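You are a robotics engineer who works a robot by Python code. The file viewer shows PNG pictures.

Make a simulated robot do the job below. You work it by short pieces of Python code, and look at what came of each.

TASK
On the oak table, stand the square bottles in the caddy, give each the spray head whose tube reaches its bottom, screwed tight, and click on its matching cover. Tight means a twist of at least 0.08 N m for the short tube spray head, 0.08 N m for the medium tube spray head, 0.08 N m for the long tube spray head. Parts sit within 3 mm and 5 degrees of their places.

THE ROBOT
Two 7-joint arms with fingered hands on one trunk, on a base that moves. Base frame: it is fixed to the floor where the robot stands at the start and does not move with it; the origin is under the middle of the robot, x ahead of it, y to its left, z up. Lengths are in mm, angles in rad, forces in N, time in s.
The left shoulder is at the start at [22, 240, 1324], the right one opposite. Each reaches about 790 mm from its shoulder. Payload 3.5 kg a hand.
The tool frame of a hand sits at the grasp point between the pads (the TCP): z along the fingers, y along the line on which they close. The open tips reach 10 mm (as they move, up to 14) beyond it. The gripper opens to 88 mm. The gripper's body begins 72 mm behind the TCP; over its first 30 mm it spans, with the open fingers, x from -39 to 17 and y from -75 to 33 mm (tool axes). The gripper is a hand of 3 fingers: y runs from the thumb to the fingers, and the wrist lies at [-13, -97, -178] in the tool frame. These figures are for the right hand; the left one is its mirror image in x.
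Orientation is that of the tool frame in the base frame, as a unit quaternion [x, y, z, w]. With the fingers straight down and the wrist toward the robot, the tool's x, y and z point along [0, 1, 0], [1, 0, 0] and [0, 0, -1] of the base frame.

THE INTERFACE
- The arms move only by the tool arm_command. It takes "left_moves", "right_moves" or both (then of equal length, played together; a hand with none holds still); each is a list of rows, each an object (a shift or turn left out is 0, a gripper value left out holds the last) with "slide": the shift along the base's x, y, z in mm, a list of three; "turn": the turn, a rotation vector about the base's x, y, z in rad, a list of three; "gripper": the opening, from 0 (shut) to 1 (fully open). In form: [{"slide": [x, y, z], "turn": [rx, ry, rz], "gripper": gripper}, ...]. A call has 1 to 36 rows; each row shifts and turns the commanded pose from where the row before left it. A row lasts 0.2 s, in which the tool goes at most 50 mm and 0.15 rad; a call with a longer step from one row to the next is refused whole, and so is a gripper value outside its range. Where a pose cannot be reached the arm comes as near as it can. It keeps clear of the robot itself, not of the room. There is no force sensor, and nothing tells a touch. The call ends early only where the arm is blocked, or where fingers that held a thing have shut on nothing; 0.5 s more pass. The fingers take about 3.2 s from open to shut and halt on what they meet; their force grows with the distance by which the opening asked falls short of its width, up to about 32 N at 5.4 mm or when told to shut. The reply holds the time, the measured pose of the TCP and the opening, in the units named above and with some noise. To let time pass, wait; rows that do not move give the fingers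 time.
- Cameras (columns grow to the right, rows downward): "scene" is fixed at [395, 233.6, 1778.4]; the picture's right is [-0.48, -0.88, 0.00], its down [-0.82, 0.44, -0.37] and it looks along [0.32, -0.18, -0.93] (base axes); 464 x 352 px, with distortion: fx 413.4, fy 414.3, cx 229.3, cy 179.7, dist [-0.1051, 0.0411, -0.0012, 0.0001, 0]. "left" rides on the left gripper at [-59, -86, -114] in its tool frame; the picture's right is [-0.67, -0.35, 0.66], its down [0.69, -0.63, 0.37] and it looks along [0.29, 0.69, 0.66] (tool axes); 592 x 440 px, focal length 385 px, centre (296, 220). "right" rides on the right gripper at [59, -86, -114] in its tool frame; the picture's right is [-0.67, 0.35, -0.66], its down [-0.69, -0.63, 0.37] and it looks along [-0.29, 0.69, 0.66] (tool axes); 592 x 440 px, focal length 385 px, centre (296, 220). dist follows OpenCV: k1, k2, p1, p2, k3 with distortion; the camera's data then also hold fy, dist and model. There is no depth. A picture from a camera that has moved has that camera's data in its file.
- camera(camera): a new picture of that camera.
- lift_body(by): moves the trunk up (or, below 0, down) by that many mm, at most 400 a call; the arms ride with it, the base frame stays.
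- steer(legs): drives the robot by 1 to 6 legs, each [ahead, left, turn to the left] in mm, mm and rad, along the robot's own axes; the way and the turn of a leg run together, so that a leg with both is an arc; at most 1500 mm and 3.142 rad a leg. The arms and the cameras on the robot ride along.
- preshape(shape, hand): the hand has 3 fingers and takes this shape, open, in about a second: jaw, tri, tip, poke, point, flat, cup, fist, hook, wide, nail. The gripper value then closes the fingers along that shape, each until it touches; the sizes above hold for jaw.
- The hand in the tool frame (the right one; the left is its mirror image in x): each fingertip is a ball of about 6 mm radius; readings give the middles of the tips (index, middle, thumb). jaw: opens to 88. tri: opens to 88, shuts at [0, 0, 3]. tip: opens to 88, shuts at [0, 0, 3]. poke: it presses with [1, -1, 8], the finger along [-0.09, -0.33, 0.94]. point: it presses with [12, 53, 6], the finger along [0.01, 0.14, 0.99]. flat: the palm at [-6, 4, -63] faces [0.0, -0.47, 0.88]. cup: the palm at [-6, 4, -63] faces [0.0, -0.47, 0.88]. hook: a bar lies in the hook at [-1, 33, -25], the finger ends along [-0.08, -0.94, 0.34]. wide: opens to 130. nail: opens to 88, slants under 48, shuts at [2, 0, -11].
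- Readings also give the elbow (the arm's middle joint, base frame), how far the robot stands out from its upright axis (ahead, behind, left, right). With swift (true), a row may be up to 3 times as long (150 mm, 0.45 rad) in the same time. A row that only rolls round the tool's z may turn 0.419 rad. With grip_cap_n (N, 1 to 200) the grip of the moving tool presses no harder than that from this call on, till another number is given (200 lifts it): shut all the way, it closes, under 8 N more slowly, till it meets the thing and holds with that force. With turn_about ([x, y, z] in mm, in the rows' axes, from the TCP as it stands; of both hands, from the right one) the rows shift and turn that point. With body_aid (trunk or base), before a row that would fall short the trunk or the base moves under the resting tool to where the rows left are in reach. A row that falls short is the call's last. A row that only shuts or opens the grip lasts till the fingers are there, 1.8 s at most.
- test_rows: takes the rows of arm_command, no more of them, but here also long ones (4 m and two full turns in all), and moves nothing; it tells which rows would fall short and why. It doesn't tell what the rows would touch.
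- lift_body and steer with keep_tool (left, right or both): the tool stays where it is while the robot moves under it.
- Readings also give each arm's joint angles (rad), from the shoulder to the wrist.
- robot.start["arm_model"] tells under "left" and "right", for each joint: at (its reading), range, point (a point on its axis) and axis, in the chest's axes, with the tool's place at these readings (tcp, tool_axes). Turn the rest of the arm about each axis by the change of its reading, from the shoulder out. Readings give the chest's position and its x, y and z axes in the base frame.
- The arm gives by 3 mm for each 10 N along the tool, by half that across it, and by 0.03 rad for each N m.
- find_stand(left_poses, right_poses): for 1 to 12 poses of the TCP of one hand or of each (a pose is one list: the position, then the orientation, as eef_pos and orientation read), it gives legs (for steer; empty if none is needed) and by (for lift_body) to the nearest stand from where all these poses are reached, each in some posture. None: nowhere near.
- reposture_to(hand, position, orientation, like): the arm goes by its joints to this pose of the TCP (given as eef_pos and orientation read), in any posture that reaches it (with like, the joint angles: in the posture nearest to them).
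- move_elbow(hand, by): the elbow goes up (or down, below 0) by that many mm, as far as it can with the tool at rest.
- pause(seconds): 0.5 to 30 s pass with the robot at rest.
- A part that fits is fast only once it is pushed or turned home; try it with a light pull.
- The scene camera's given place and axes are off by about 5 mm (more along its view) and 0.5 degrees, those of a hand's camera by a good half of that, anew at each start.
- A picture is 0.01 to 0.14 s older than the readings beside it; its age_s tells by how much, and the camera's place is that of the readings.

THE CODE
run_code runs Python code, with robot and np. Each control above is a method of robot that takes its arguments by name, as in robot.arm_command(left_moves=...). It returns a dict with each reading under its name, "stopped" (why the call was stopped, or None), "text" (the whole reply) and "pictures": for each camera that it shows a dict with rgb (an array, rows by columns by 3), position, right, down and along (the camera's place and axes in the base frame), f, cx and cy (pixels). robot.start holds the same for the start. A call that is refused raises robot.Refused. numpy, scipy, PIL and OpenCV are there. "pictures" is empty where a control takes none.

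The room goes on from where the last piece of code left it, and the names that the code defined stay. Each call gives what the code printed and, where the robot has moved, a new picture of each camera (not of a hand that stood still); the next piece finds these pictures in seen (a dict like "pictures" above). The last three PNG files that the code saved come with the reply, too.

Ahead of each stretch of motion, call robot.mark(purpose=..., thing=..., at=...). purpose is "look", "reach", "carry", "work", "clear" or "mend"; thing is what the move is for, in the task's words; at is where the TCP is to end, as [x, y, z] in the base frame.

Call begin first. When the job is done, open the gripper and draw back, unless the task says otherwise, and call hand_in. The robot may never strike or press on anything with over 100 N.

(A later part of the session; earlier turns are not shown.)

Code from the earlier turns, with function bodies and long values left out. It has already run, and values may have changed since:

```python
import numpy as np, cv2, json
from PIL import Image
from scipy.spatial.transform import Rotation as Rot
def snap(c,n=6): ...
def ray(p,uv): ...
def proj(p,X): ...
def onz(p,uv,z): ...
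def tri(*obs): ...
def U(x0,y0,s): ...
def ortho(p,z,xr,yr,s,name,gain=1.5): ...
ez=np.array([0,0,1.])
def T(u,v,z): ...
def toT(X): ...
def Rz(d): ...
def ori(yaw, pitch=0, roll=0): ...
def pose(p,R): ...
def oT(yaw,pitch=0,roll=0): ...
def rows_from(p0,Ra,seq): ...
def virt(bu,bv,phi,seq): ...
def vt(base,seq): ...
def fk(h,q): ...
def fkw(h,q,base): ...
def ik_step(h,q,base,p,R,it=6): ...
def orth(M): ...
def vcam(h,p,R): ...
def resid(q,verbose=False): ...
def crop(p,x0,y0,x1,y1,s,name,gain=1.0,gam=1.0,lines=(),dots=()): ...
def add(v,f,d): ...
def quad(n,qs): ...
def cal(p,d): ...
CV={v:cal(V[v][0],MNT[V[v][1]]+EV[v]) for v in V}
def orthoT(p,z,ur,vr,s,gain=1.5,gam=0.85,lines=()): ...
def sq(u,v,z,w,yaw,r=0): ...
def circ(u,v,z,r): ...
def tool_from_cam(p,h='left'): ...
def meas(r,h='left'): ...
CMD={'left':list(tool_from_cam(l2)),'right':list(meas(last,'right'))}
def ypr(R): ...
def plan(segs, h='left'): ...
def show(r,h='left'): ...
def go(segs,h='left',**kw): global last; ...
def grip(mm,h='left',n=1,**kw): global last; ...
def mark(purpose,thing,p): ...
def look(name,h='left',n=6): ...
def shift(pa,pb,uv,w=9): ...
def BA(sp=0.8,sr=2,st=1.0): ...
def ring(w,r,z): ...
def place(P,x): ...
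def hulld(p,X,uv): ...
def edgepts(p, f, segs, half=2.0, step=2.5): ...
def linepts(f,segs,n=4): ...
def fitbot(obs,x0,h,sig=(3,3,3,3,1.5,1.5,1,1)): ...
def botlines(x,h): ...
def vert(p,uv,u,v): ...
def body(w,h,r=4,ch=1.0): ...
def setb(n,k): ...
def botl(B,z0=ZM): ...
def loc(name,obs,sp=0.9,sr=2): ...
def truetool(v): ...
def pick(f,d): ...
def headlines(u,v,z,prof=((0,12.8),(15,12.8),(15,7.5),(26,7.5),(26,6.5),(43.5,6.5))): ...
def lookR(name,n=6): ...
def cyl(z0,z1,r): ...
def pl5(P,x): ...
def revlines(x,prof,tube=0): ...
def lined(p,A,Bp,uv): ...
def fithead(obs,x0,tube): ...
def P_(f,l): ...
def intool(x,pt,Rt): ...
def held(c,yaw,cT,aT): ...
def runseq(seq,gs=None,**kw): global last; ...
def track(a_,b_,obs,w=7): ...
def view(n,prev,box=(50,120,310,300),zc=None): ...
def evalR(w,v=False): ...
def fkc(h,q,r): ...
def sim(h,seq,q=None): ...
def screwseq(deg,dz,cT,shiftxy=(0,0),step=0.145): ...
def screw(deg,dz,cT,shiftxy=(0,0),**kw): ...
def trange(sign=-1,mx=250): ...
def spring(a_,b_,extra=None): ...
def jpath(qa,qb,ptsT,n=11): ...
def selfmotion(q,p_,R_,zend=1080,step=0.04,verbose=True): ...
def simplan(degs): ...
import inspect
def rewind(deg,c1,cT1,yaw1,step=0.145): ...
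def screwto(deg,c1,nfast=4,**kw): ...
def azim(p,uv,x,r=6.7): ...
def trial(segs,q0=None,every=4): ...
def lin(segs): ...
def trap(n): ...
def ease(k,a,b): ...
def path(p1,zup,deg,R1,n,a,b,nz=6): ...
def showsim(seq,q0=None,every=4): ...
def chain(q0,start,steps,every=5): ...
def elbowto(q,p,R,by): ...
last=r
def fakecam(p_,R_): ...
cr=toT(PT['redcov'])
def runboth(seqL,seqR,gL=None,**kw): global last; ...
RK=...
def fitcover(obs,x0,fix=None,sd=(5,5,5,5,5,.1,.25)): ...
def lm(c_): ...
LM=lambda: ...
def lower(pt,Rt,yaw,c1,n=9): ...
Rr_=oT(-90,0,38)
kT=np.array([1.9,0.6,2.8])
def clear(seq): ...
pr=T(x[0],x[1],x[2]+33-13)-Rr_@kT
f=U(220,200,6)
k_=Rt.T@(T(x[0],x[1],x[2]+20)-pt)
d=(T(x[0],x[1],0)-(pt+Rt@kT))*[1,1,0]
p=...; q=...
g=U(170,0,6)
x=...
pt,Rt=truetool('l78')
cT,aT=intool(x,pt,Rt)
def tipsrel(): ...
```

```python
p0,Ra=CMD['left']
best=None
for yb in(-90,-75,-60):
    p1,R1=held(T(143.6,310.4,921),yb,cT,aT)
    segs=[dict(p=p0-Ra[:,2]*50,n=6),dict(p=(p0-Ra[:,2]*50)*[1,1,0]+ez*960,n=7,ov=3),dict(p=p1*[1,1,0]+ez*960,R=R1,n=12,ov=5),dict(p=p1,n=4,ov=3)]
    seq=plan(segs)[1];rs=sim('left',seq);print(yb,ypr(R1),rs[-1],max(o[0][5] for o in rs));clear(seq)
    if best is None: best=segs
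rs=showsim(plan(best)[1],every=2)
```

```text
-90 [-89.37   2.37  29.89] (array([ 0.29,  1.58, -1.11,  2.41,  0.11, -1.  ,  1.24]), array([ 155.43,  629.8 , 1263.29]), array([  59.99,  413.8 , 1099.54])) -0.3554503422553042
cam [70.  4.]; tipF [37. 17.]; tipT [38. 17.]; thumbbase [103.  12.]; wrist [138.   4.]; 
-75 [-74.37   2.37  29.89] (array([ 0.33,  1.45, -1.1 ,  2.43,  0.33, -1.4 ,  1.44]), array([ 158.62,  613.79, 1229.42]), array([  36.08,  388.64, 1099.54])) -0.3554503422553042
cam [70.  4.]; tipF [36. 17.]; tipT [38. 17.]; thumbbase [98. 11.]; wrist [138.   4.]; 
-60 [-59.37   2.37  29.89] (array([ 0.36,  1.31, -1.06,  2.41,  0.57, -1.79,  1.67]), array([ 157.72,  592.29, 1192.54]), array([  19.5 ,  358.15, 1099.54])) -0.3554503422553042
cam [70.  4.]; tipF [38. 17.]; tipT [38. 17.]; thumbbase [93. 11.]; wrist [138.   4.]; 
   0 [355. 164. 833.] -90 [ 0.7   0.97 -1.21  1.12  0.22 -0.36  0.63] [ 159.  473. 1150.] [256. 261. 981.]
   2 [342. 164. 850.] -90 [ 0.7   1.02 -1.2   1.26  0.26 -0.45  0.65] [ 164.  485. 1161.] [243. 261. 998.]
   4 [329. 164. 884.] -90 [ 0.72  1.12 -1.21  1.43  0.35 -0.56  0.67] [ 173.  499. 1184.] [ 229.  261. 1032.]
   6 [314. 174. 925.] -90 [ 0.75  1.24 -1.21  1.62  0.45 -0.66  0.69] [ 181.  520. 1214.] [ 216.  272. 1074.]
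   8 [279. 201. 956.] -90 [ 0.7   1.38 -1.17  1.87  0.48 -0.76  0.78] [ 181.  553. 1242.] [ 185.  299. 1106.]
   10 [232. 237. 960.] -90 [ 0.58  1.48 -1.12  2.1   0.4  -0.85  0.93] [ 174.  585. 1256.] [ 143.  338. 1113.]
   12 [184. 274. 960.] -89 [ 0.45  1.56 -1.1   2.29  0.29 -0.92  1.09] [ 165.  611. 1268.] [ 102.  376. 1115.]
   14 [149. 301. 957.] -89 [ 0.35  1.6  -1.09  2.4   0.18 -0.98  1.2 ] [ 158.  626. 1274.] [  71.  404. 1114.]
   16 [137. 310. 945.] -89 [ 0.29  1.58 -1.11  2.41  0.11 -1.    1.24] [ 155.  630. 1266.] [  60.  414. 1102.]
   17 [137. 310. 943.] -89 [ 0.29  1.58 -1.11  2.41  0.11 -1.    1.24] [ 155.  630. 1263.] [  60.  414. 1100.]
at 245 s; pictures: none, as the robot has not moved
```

```python
p1,R1=held(T(143.6,310.4,921),-82,cT,aT)
segs=[dict(p=p0-Ra[:,2]*50,n=6),dict(p=(p0-Ra[:,2]*50)*[1,1,0]+ez*962,n=7,ov=3),dict(p=p1*[1,1,0]+ez*962,R=R1,n=12,ov=5),dict(p=p1,n=4,ov=3)]
mark('carry','red cover',p1-ez*37)
go(segs)
RK=[k for k in RK if k[0]!='greencov']
p=look('l79');q=lookR('r79')
crop(p,220,160,560,400,4.2,'a.png',1.8,0.85,dots=LM());lm(p)
crop(q,60,130,220,290,8,'b.png',2.0,0.8)
```

```text
t 249.4 stopped None | T [136.01 306.69 943.9 ] ypr [-81.73   2.38  29.79] | cmd [136.73 309.49 942.63] [-81.37   2.37  29.89] | w 9.1
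  tips [[-4.7, 4.1, 2.0], [9.4, 12.7, 3.7], [-0.4, -12.1, 1.7]] q [0.347, 1.518, -1.15, 2.433, 0.213, -1.22, 1.361] elbow [ 159.83  621.73 1250.7 ] chest [163.2, 114.5, 1281.3]
right cam drift px {'cadFR': (0.4, -0.2), 'cadNL': (-0.5, 0.9), 'MNL': (0.4, -0.7), 'SNL': (0.7, -0.9), 'matFR': (-0.7, -0.8), 'MFR': (-0.2, -0.5)}
{'LFL': (401, 194), 'LFR': (377, 157), 'LNL': (433, 145), 'LNR': (403, 109), 'MFL': (446, 254), 'MFR': (417, 212), 'MNL': (482, 212), 'MNR': (447, 169), 'SFL': (500, 327), 'SFR': (468, 279), 'SNL': (542, 294), 'SNR': (501, 245), 'bluecov': (309, 249), 'cadFL': (494, 374), 'cadFR': (363, 160), 'cadNR': (403, 81), 'cadNRb': (436, 87), 'greencov': (316, 408), 'matFR': (279, 237), 'matNL': (461, 354), 'matNR': (326, 121), 'rackFL': (246, 411), 'rackFR': (218, 261), 'rackNR': (223, 238), 'redcov': (292, 290)}
at 249 s; pictures: scene, left, a.png, b.png
```

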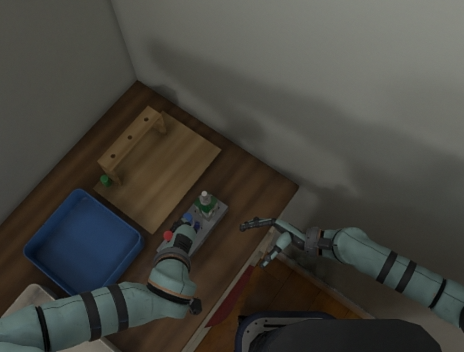

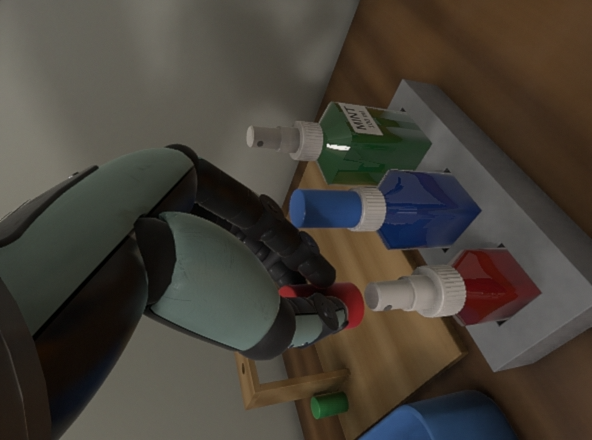

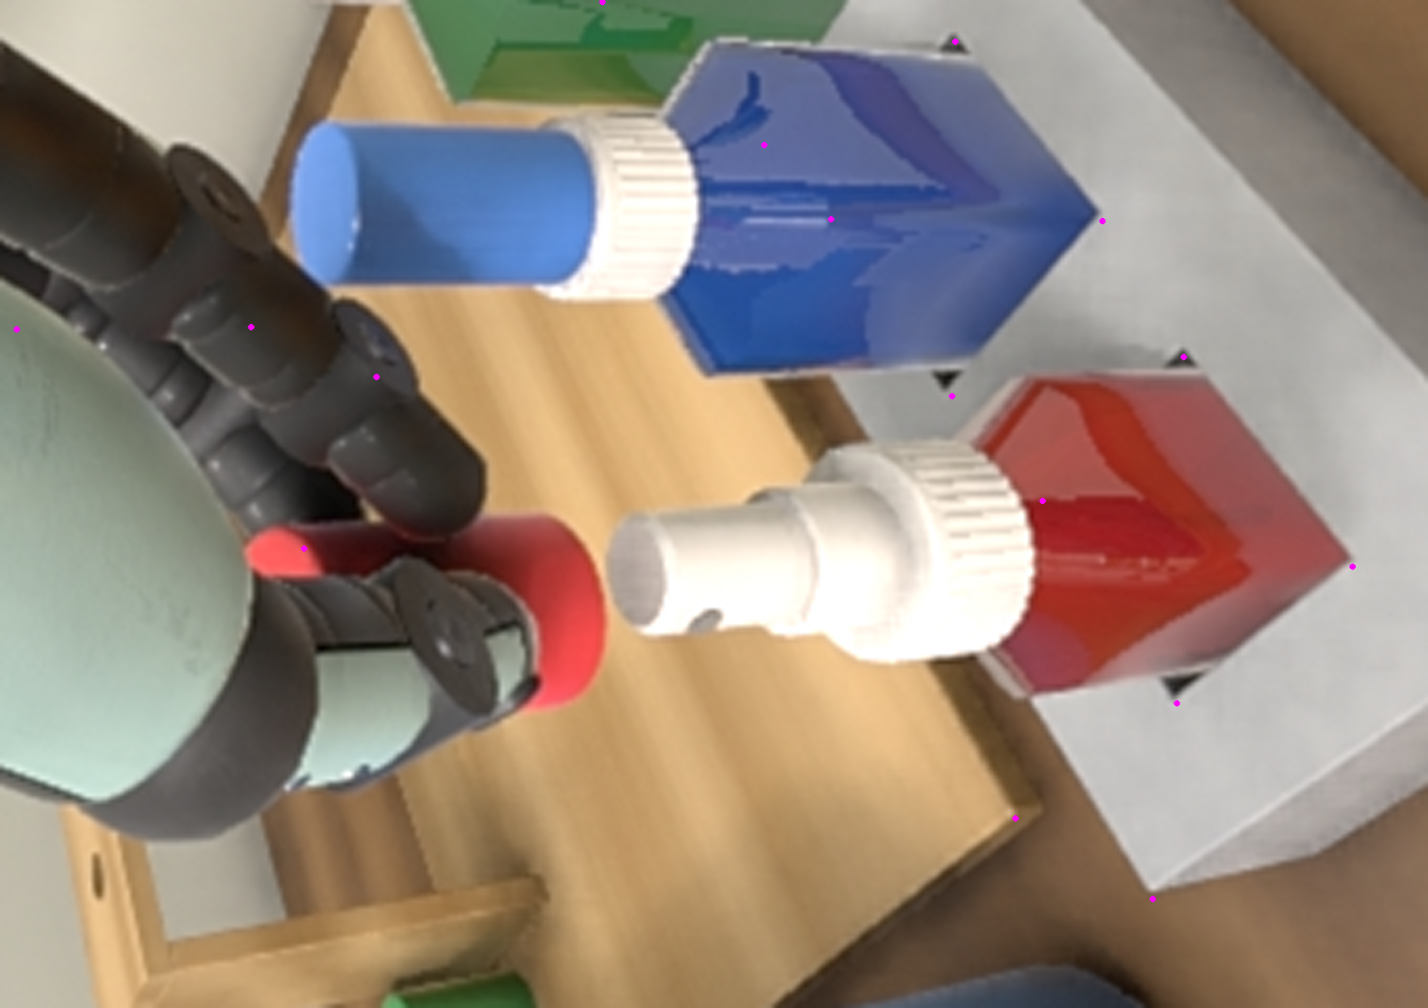

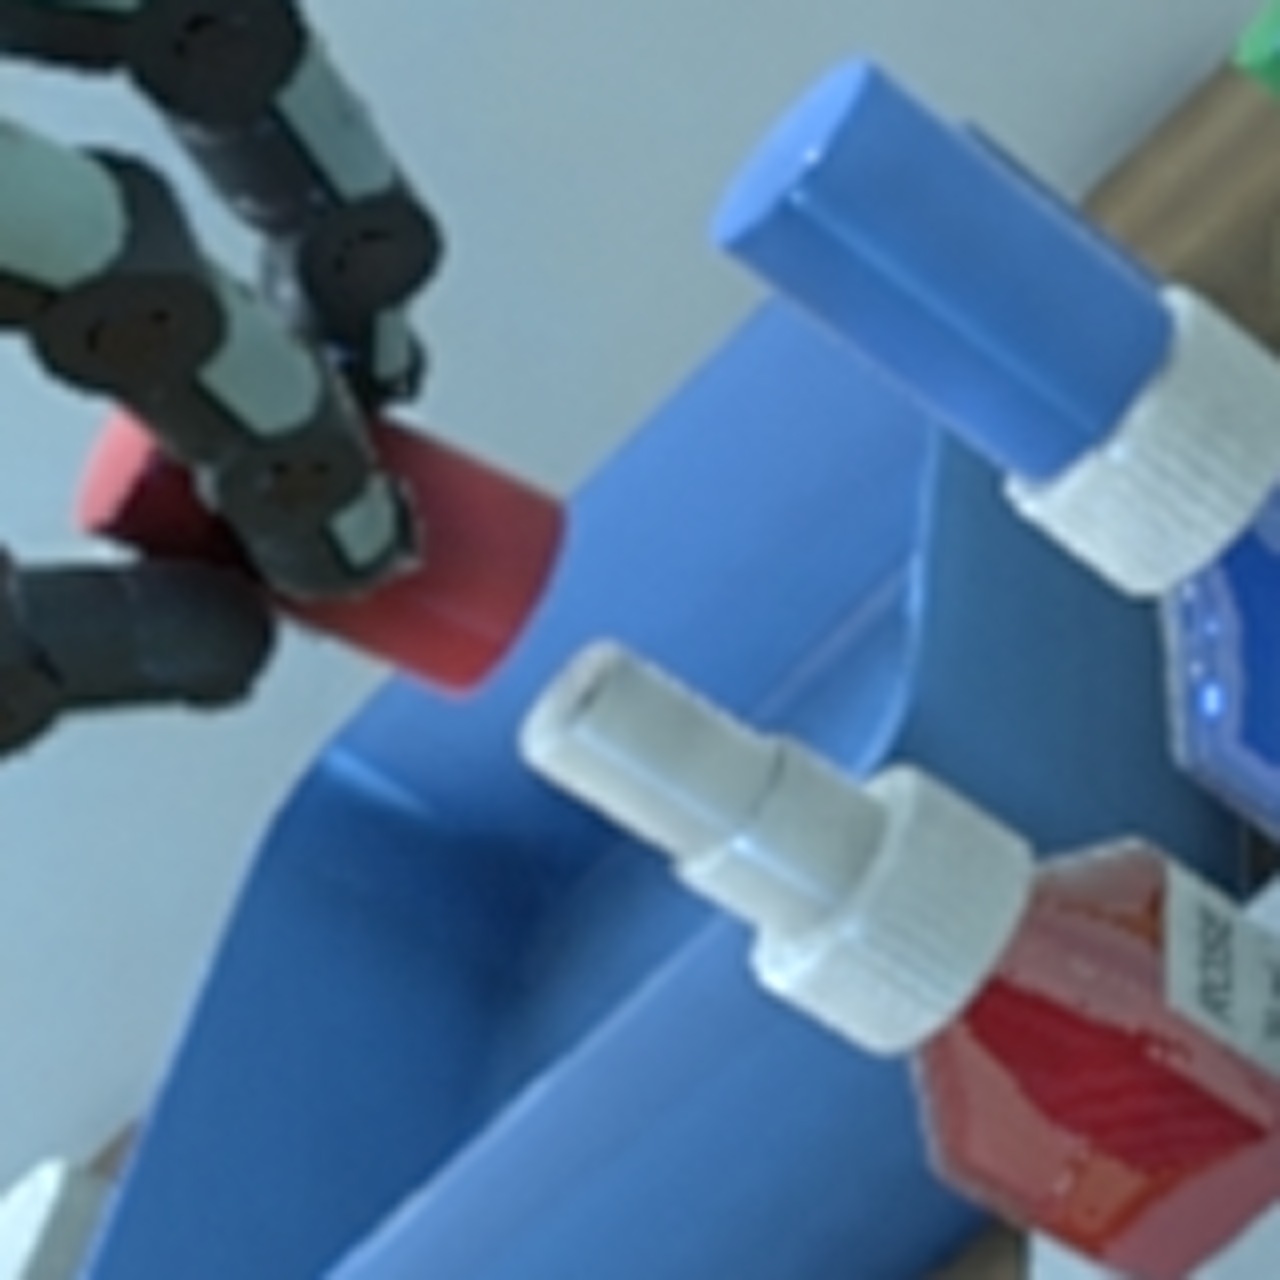

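```python
f=U(220,160,4.2);g=U(60,130,8)
p=loc('l79',pick(f,{'cadFL':(1150,891),'SFL':(1174,699),'SNR':(1183,348),'MFL':(945,392),'MNR':(954,33)}),sp=1.5,sr=4);q=CV['r79']
xc=fitcover([(p,[f(*a) for a in[(248,548),(262,531),(290,525),(360,521),(490,516),(545,515),(580,540),(602,590),(604,640),(590,682),(562,704)]]),
 (q,[g(*a) for a in[(80,520),(84,470),(115,410),(120,543),(310,624),(400,664),(465,692),(510,648),(550,580),(566,513),(500,471),(410,421)]])],[146,310,921],sd=(5,5,5,15,15,.05,.15))
xh=fithead([('collar',p,[f(*a) for a in[(815,470),(850,447),(900,442),(960,441),(1010,480),(1033,560),(1020,620),(985,651),(930,658),(880,661),(835,640)]]),('act',p,[f(*a) for a in[(606,570),(616,528),(645,512),(700,508),(745,504),(620,618),(655,636),(745,628)]]),
 ('collar',q,[g(*a) for a in[(752,970),(800,1010),(850,1041),(890,1055),(960,1010),(1015,930),(1032,860),(980,810),(910,770)]]),('act',q,[g(*a) for a in[(522,745),(580,797),(660,850),(612,642),(690,692),(750,730),(555,678)]])],[143.6,310.4,870],68)
pt,Rt=truetool('l79');cT,aT=intool(xc,pt,Rt);top=np.ravel(pl5([0,0,43.5],xh));print(toT(pt),ypr(Rt),cT,np.degrees(np.arcsin(aT[:2])),'head top',toT(top))
for t_ in([-4.7,4.1,2],[9.4,12.7,3.7],[-.4,-12.1,1.7]):
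    w=np.array(t_)-cT;h_=-w@aT;print('height',h_.round(1),'radial',(w+h_*aT).round(1),np.linalg.norm(w+h_*aT).round(1))
p2=look('l80',n=2)
Image.fromarray(np.hstack([crop(CV[k],250,230,400,370,5,None,1.6,0.85,lines=revlines(xc[:5],((0,10),(33,10))) if k=='l79' else ()) for k in('l79','l80')])).save('a.png')
```

```text
l79 loc [ 0.29  0.74  0.76 -1.53  1.04 -0.99] rms 0.48
cover u v z tu tv r h [150.87 309.77 921.21  -4.35  -9.29   9.99  33.07] sd [0.23 0.14 0.11 0.47 0.73 0.05 0.13] rms 0.26
head u v z tu tv rc ra L [143.28 311.14 869.19  -0.01   0.43  12.03   6.57  68.  ] sd [0.21 0.15 0.15 0.32 0.46 0.09 0.07 0.6 ] rms 0.43
[136.45 309.33 943.41] [-81.51   2.54  29.62] [ 1.48  0.52 26.43] [-20.94   3.28] head top [143.61 311.15 912.69]
height 20.4 radial [-13.5   4.7  -5.4] 15.3
height 23.3 radial [-0.4 13.5 -1. ] 13.6
height 23.1 radial [-10.1 -11.3  -3.2] 15.5
at 249 s; pictures: a.png
```

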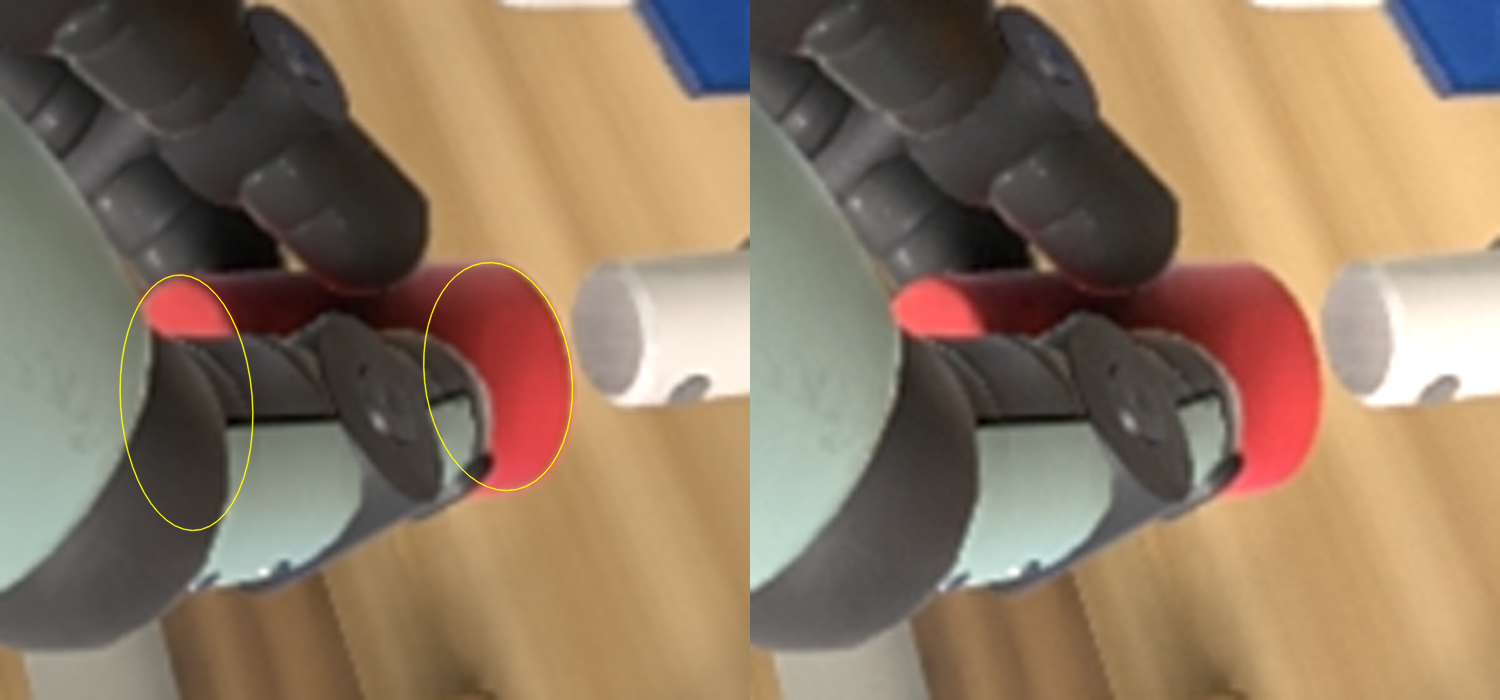

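```python
c0=pt+Rt@cT;c1=T(143.1,311.15,897)
a_=Rt@aT;w=np.cross(a_,-ez);w0=w/np.linalg.norm(w)*np.arctan2(np.linalg.norm(w),a_@-ez)
seq=[]
for a,z_ in zip((0.3,0.75,1,1,1,1,1),(921,920,918,915,910,903,899)):
    R=Rot.from_rotvec(w0*a).as_matrix()@Rt;c=c0+(c1-c0)*[1,1,0]*a;c[2]=z_;seq.append((c-R@cT,R))
CMD['left']=[pt,Rt]
runseq(seq)
p=look('l81');q=lookR('r81')
crop(p,220,160,560,400,4.2,'a.png',1.8,0.85,dots=LM());lm(p)
crop(q,60,130,220,290,8,'b.png',2.0,0.8)
```

```text
t 251.1 stopped None | T [133.37 309.05 922.2 ] ypr [-84.35  -3.81  21.38] | cmd [132.45 308.94 923.14] [-84.11  -3.51  20.94] | w 9.4
  tips [[-4.7, 4.1, 2.0], [10.0, 12.3, 3.1], [-0.7, -10.7, 2.0]] q [0.419, 1.52, -1.166, 2.356, 0.412, -1.049, 1.23] elbow [ 164.38  608.41 1252.6 ] chest [163.2, 114.6, 1281.3]
right cam drift px {'cadFR': (-0.2, -0.4), 'cadNL': (0.1, -0.3), 'MNL': (0.2, 0.1), 'SNL': (0.5, -0.3), 'matFR': (-0.1, 0.1), 'MFR': (0.1, -0.2)}
{'LFL': (347, 201), 'LFR': (324, 163), 'LNL': (380, 154), 'LNR': (352, 117), 'MFL': (389, 262), 'MFR': (362, 220), 'MNL': (426, 222), 'MNR': (393, 179), 'SFL': (439, 334), 'SFR': (410, 287), 'SNL': (480, 303), 'SNR': (443, 254), 'bluecov': (249, 255), 'cadFL': (432, 380), 'cadFR': (309, 166), 'cadNL': (536, 308), 'cadNLb': (565, 304), 'cadNR': (354, 90), 'cadNRb': (383, 99), 'greencov': (248, 421), 'matFR': (216, 242), 'matNL': (399, 362), 'matNR': (271, 125), 'rackFL': (172, 427), 'rackFR': (148, 265), 'rackNR': (156, 240), 'redcov': (228, 297)}
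at 251 s; pictures: scene, left, a.png, b.png
```

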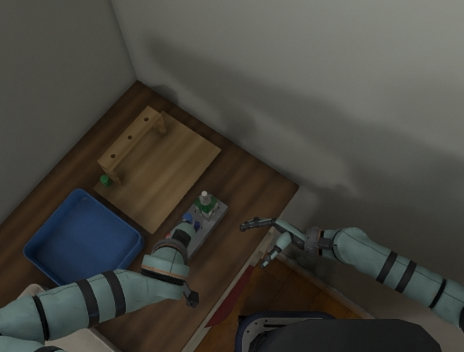

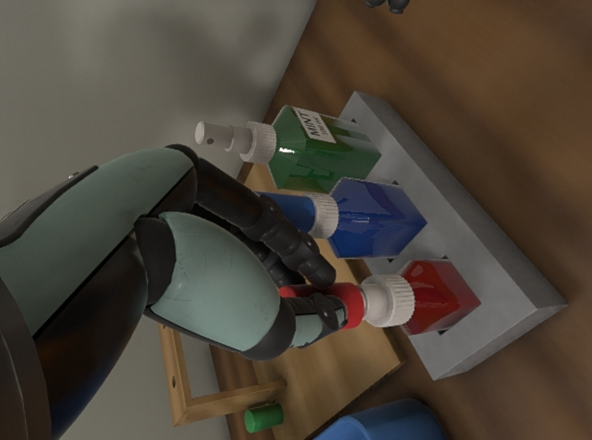

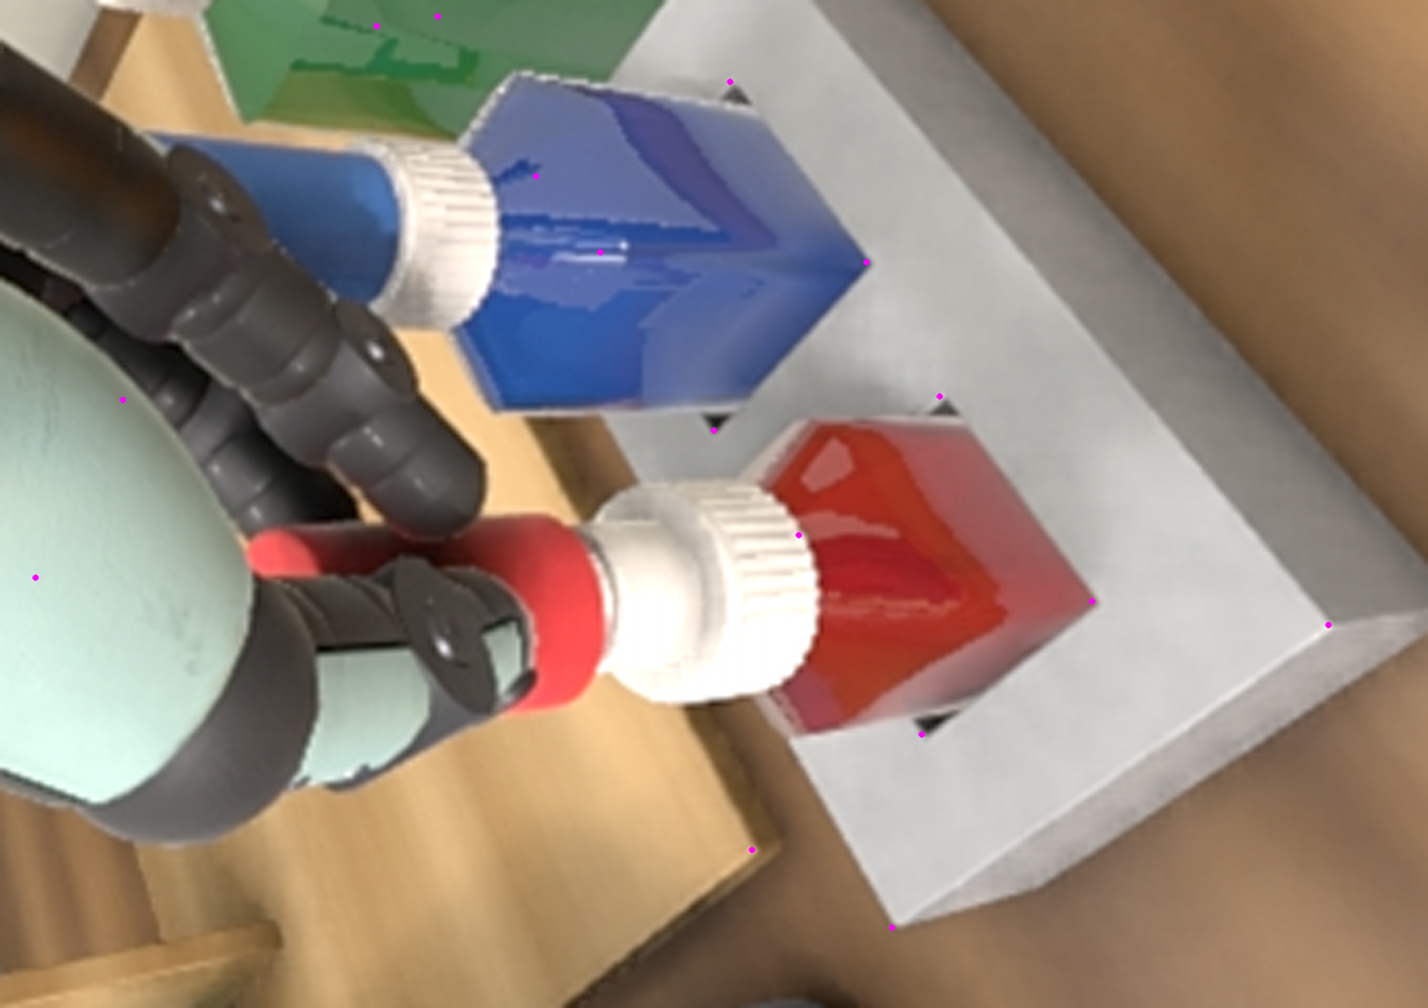

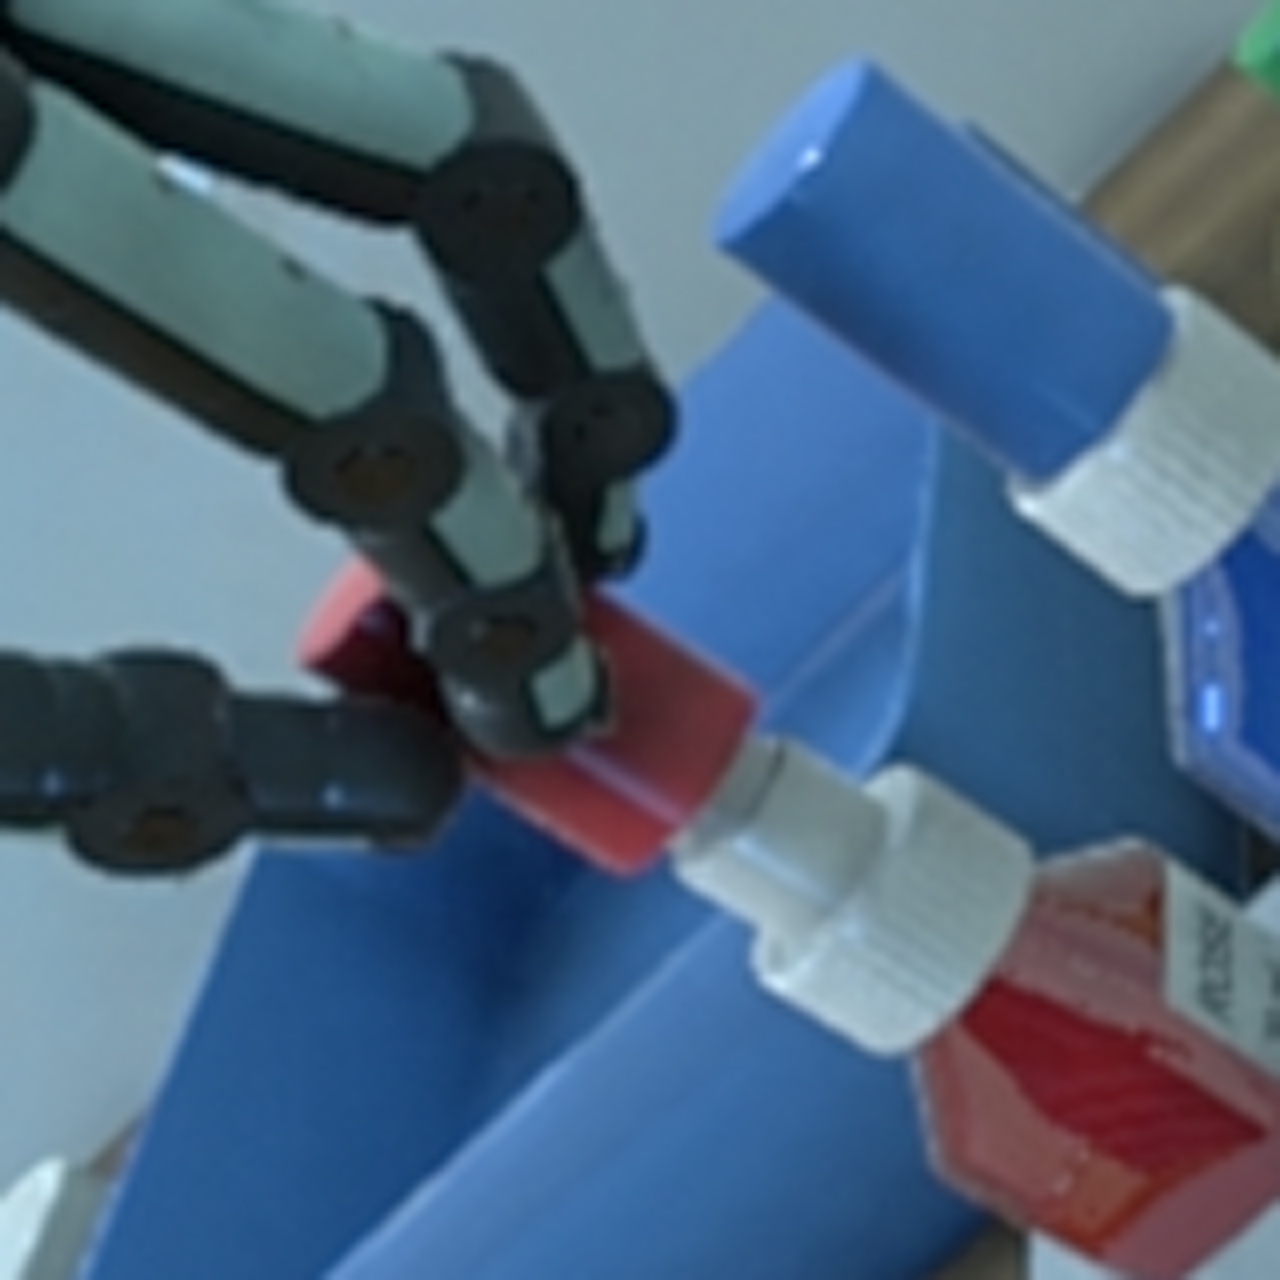

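```python
p=loc('l81',pick(f,{'cadFL':(894,926),'cadNL':(1331,621),'SFL':(924,737),'SNR':(945,399),'MFL':(714,433),'MNR':(735,83)}),sp=1.5,sr=4);q=CV['r81']
xc=fitcover([(p,[f(*a) for a in[(248,548),(262,532),(290,526),(360,521),(490,516),(545,515),(578,540),(601,590),(603,640),(589,682),(560,706)]]),
 (q,[g(*a) for a in[(297,655),(315,608),(355,560),(340,692),(490,790),(570,843),(625,875),(675,835),(725,765),(758,700),(700,661),(620,605)]])],[143,311,899],sd=(5,5,5,15,15,.05,.15))
pt,Rt=truetool('l81');cT,aT=intool(xc,pt,Rt);print(toT(pt),ypr(Rt),cT,np.degrees(np.arcsin(aT[:2])))
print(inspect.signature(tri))
def tri2(obs):
    A=np.zeros((3,3));b=np.zeros(3)
    for c_,uv in obs:
        o,d=ray(c_,uv);d=d/np.linalg.norm(d);M=np.eye(3)-np.outer(d,d);A+=M;b+=M@o
    return np.linalg.solve(A,b)
X=tri2([(p,f(217,203)),(q,g(375,465))]);print('index PIP cap',Rt.T@(X-pt))
o,d=ray(q,g(500,215));o_,d_=Rt.T@(o-pt),Rt.T@d;xm=(Rt.T@(X-pt))[0]+21;Xm=o_+d_*(xm-o_[0])/d_[0];print('middle PIP cap',Xm, toT(pt+Rt@(Xm+[8,0,0])))
```

```text
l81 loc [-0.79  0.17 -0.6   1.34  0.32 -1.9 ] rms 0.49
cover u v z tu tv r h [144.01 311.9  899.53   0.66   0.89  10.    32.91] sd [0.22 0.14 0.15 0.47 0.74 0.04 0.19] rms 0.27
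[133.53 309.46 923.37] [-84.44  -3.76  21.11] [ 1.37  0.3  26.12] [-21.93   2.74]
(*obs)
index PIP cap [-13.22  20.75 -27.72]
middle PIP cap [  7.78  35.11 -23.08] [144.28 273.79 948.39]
at 251 s; pictures: none, as the robot has not moved
```

```python
cR=T(143.4,311.15,883.4);c0=pt+Rt@cT
a_=Rt@aT;w=np.cross(a_,-ez);w0=0.6*w/np.linalg.norm(w)*np.arctan2(np.linalg.norm(w),a_@-ez)
seq=[];n=9
for k in range(1,n+1):
    a=ease(k,0,3);R=Rz(-35*ease(k,0,7))@Rot.from_rotvec(w0*a).as_matrix()@Rt
    c=c0+(cR-c0)*[1,1,0]*a+ez*(cR[2]-c0[2])*ease(k,1,n);seq.append((c-R@cT,R))
rs=showsim(seq,every=3)
CMD['left']=[pt,Rt]
runseq(seq)
p=look('l82');q=lookR('r82')
crop(p,220,160,560,400,4.2,'a.png',1.8,0.85,dots=LM());lm(p)
crop(q,80,130,240,290,8,'b.png',2.0,0.8,lines=revlines([*toT(cR),0,0],((0,10),(33,10))))
```

```text
0 [133. 310. 923.] -86 [ 0.42  1.54 -1.17  2.35  0.39 -0.99  1.2 ] [ 163.  613. 1258.] [  73.  391. 1099.]
   3 [133. 313. 918.] -106 [ 0.44  1.62 -1.25  2.28  0.23 -0.56  0.86] [ 161.  620. 1282.] [ 102.  411. 1093.]
   6 [133. 315. 910.] -119 [ 0.54  1.64 -1.38  2.19  0.23 -0.28  0.55] [ 163.  616. 1290.] [ 127.  418. 1084.]
   8 [133. 315. 907.] -119 [ 0.54  1.63 -1.37  2.18  0.22 -0.28  0.55] [ 163.  615. 1288.] [ 127.  418. 1082.]
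t 253.3 stopped None | T [132.29 315.2  906.2 ] ypr [-118.92   -3.13   21.36] | cmd [133.33 315.43 907.16] [-119.27   -3.28   21.6 ] | w 9.4
  tips [[-4.7, 4.1, 2.0], [10.0, 12.3, 3.1], [-0.7, -10.7, 2.0]] q [0.532, 1.63, -1.363, 2.197, 0.241, -0.297, 0.548] elbow [ 162.67  614.86 1286.  ] chest [162.9, 114.6, 1281.3]
right cam drift px {'cadFR': (-0.0, -0.5), 'cadNL': (0.3, -0.4), 'MNL': (0.4, -0.4), 'SNL': (0.7, -0.5), 'matFR': (-0.0, 0.1), 'MFR': (0.2, -0.4)}
{'LFL': (315, 280), 'LFR': (286, 263), 'LNL': (325, 222), 'LNR': (294, 211), 'MFL': (371, 307), 'MFR': (333, 286), 'MNL': (382, 248), 'MNR': (342, 234), 'SFL': (443, 343), 'SFR': (397, 317), 'SNL': (457, 283), 'SNR': (408, 264), 'bluecov': (246, 400), 'cadFL': (464, 401), 'cadFR': (275, 274), 'cadNL': (500, 252), 'cadNLb': (535, 255), 'cadNR': (288, 191), 'cadNRb': (317, 195), 'matFR': (216, 425), 'matNL': (435, 426), 'matNR': (238, 271), 'rackNR': (143, 429)}
at 253 s; pictures: scene, left, a.png, b.png
```

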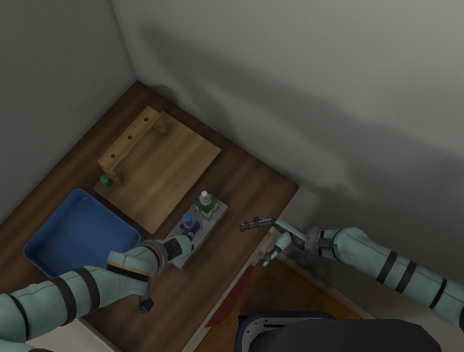

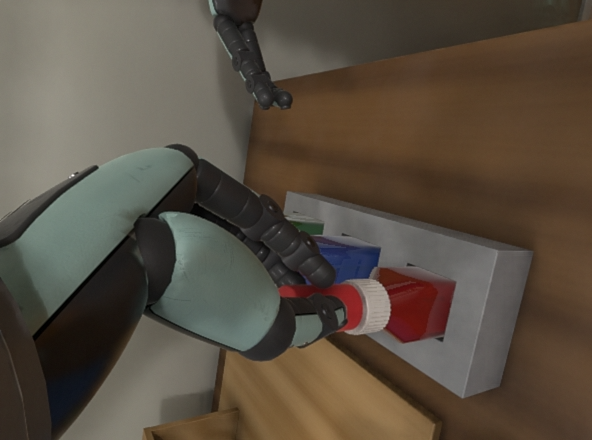

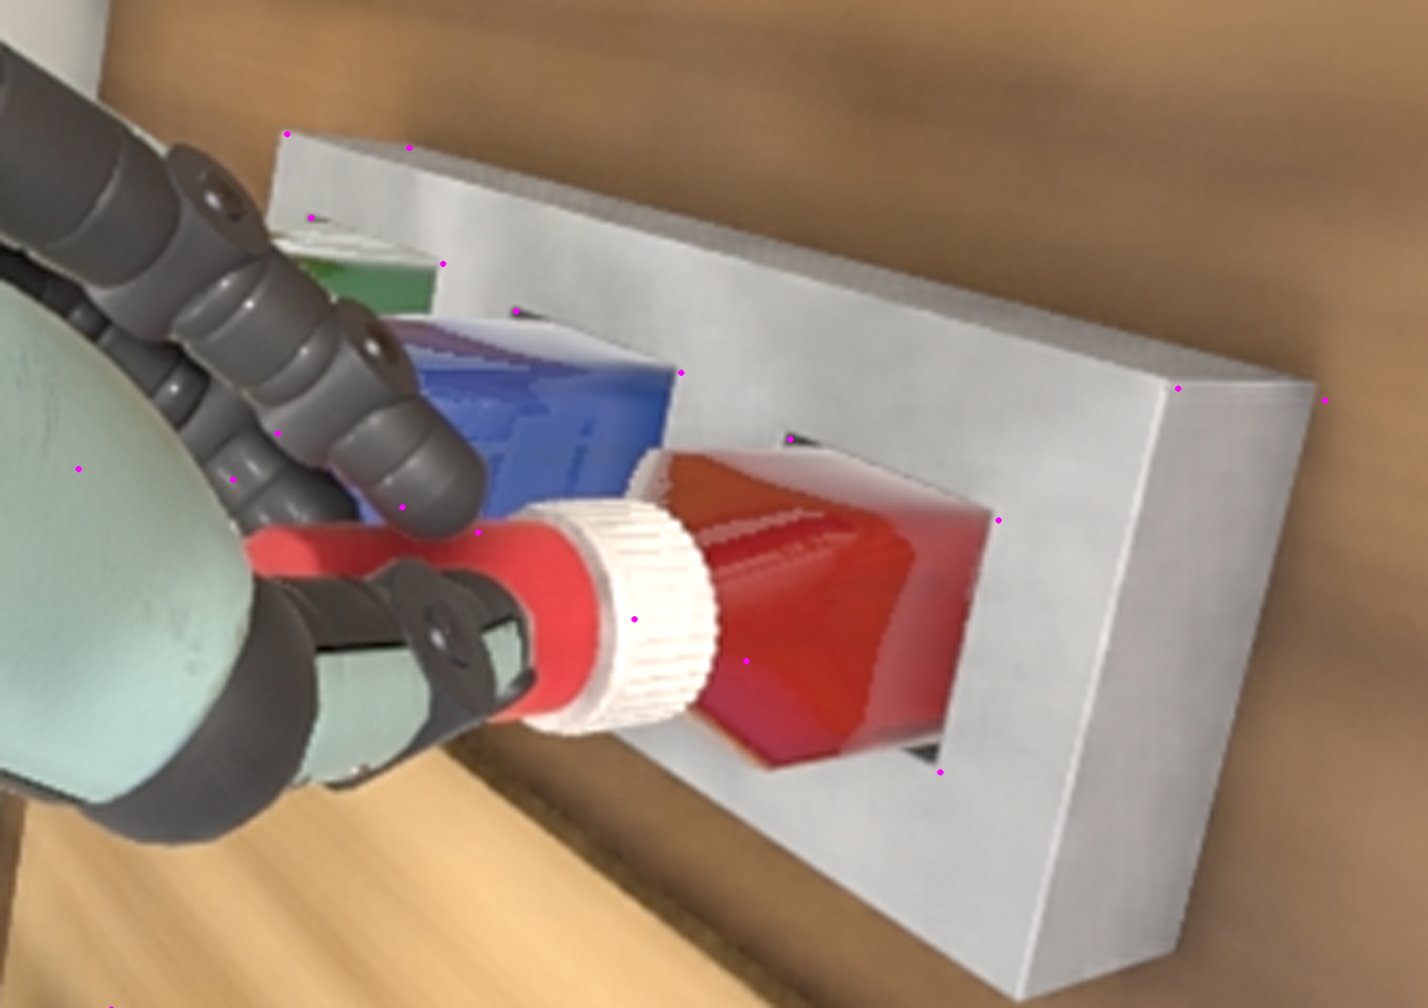

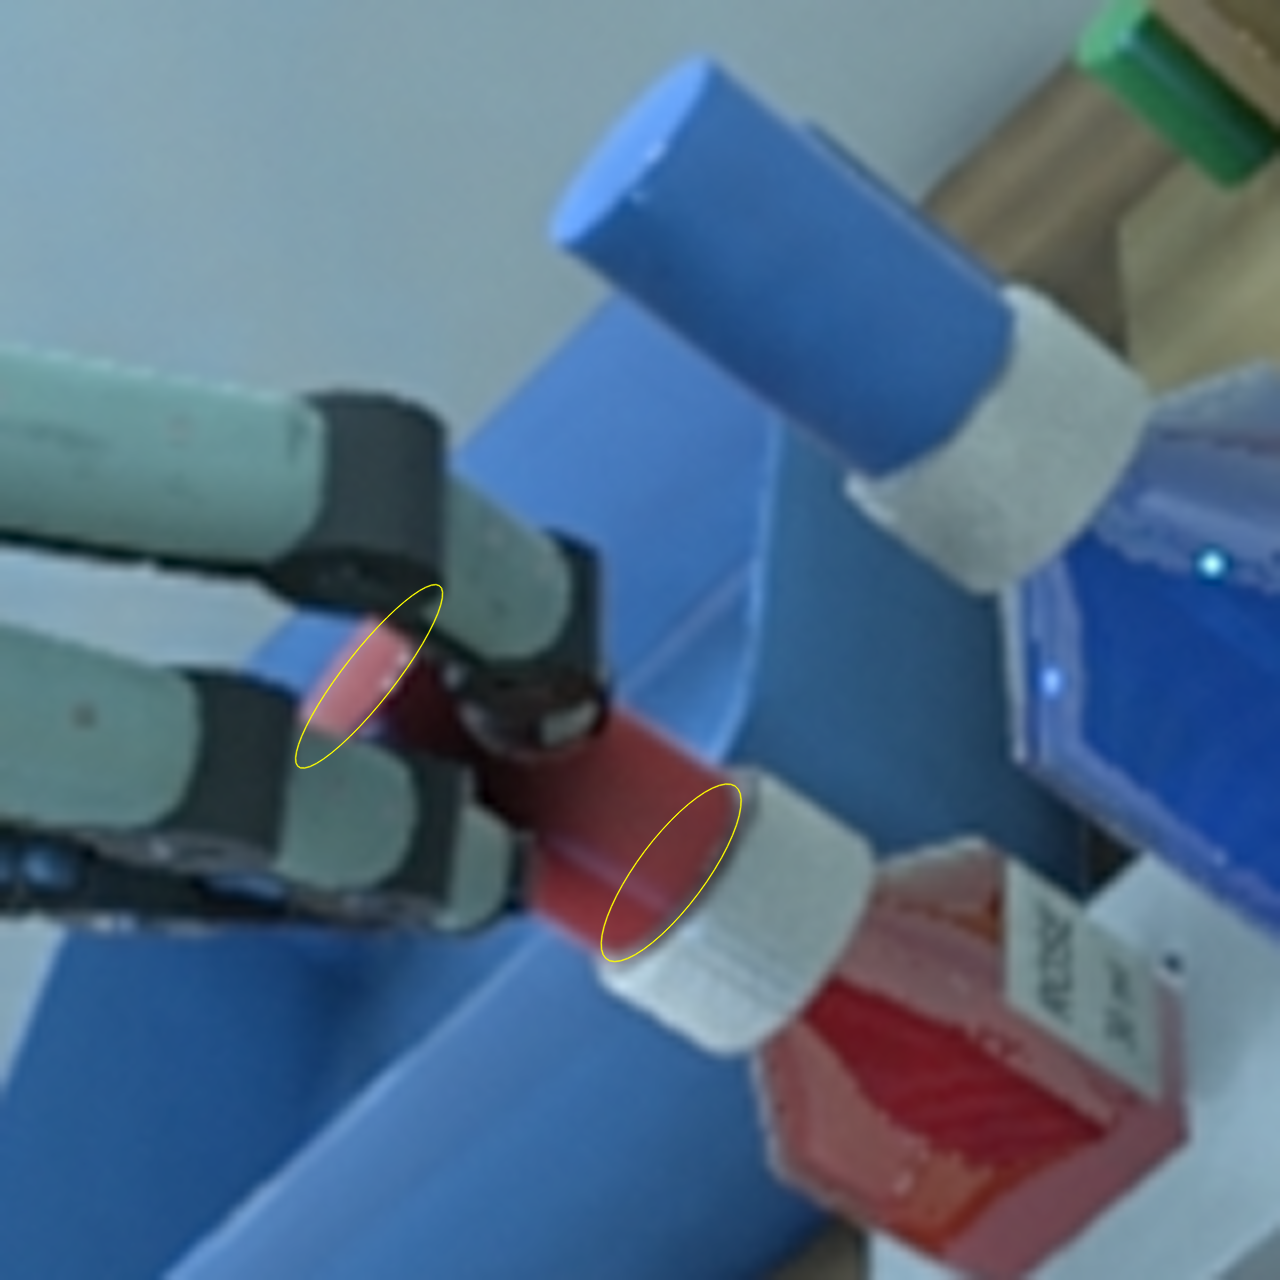

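```python
mark('work','red cover',CMD['left'][0]-ez*1)
p0,Ra=CMD['left'];pseat=p0.copy()
runseq([(p0-ez*d,Ra) for d in(1,2.5,4,5.5,5.5)])
p=look('l83');q=lookR('r83')
Image.fromarray(np.hstack([crop(CV[k],260,230,420,370,5,None,1.6,0.85) for k in('l82','l83')])).save('a.png')
Image.fromarray(np.hstack([crop(CV[k],100,180,210,290,7,None,2,0.8,lines=revlines([*toT(cR),0,0],((0,10),(33,10)))) for k in('r82','r83')])).save('b.png')
_=spring('l82','l83',[[(270,200),(400,240),(460,280),(450,350),(320,360)],[(200,0),(310,0),(310,120),(200,120)]])
```

```text
t 254.6 stopped None | T [132.52 314.98 903.3 ] ypr [-118.96   -3.26   21.58] | cmd [133.33 315.43 901.66] [-119.27   -3.28   21.6 ] | w 9.4
  tips [[-3.6, -0.5, -0.5], [8.7, 12.1, 3.8], [-0.9, -10.0, 2.1]] q [0.517, 1.618, -1.353, 2.187, 0.227, -0.298, 0.555] elbow [ 163.26  614.25 1285.8 ] chest [162.4, 117.4, 1280.1]
right cam drift px {'cadFR': (0.7, -0.6), 'cadNL': (0.5, -0.5), 'MNL': (0.8, -0.9), 'SNL': (1.1, -1.0), 'matFR': (0.0, -0.1), 'MFR': (0.5, -0.8)}
l82 l83 16 shift mm [-0.17 -0.39 -3.74] rot mrad [-1.8  -3.55 -0.43] sd 0.3 => twist about 0.014 N m; med res 0.11469971278674507
at 255 s; pictures: scene, left, a.png, b.png
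```

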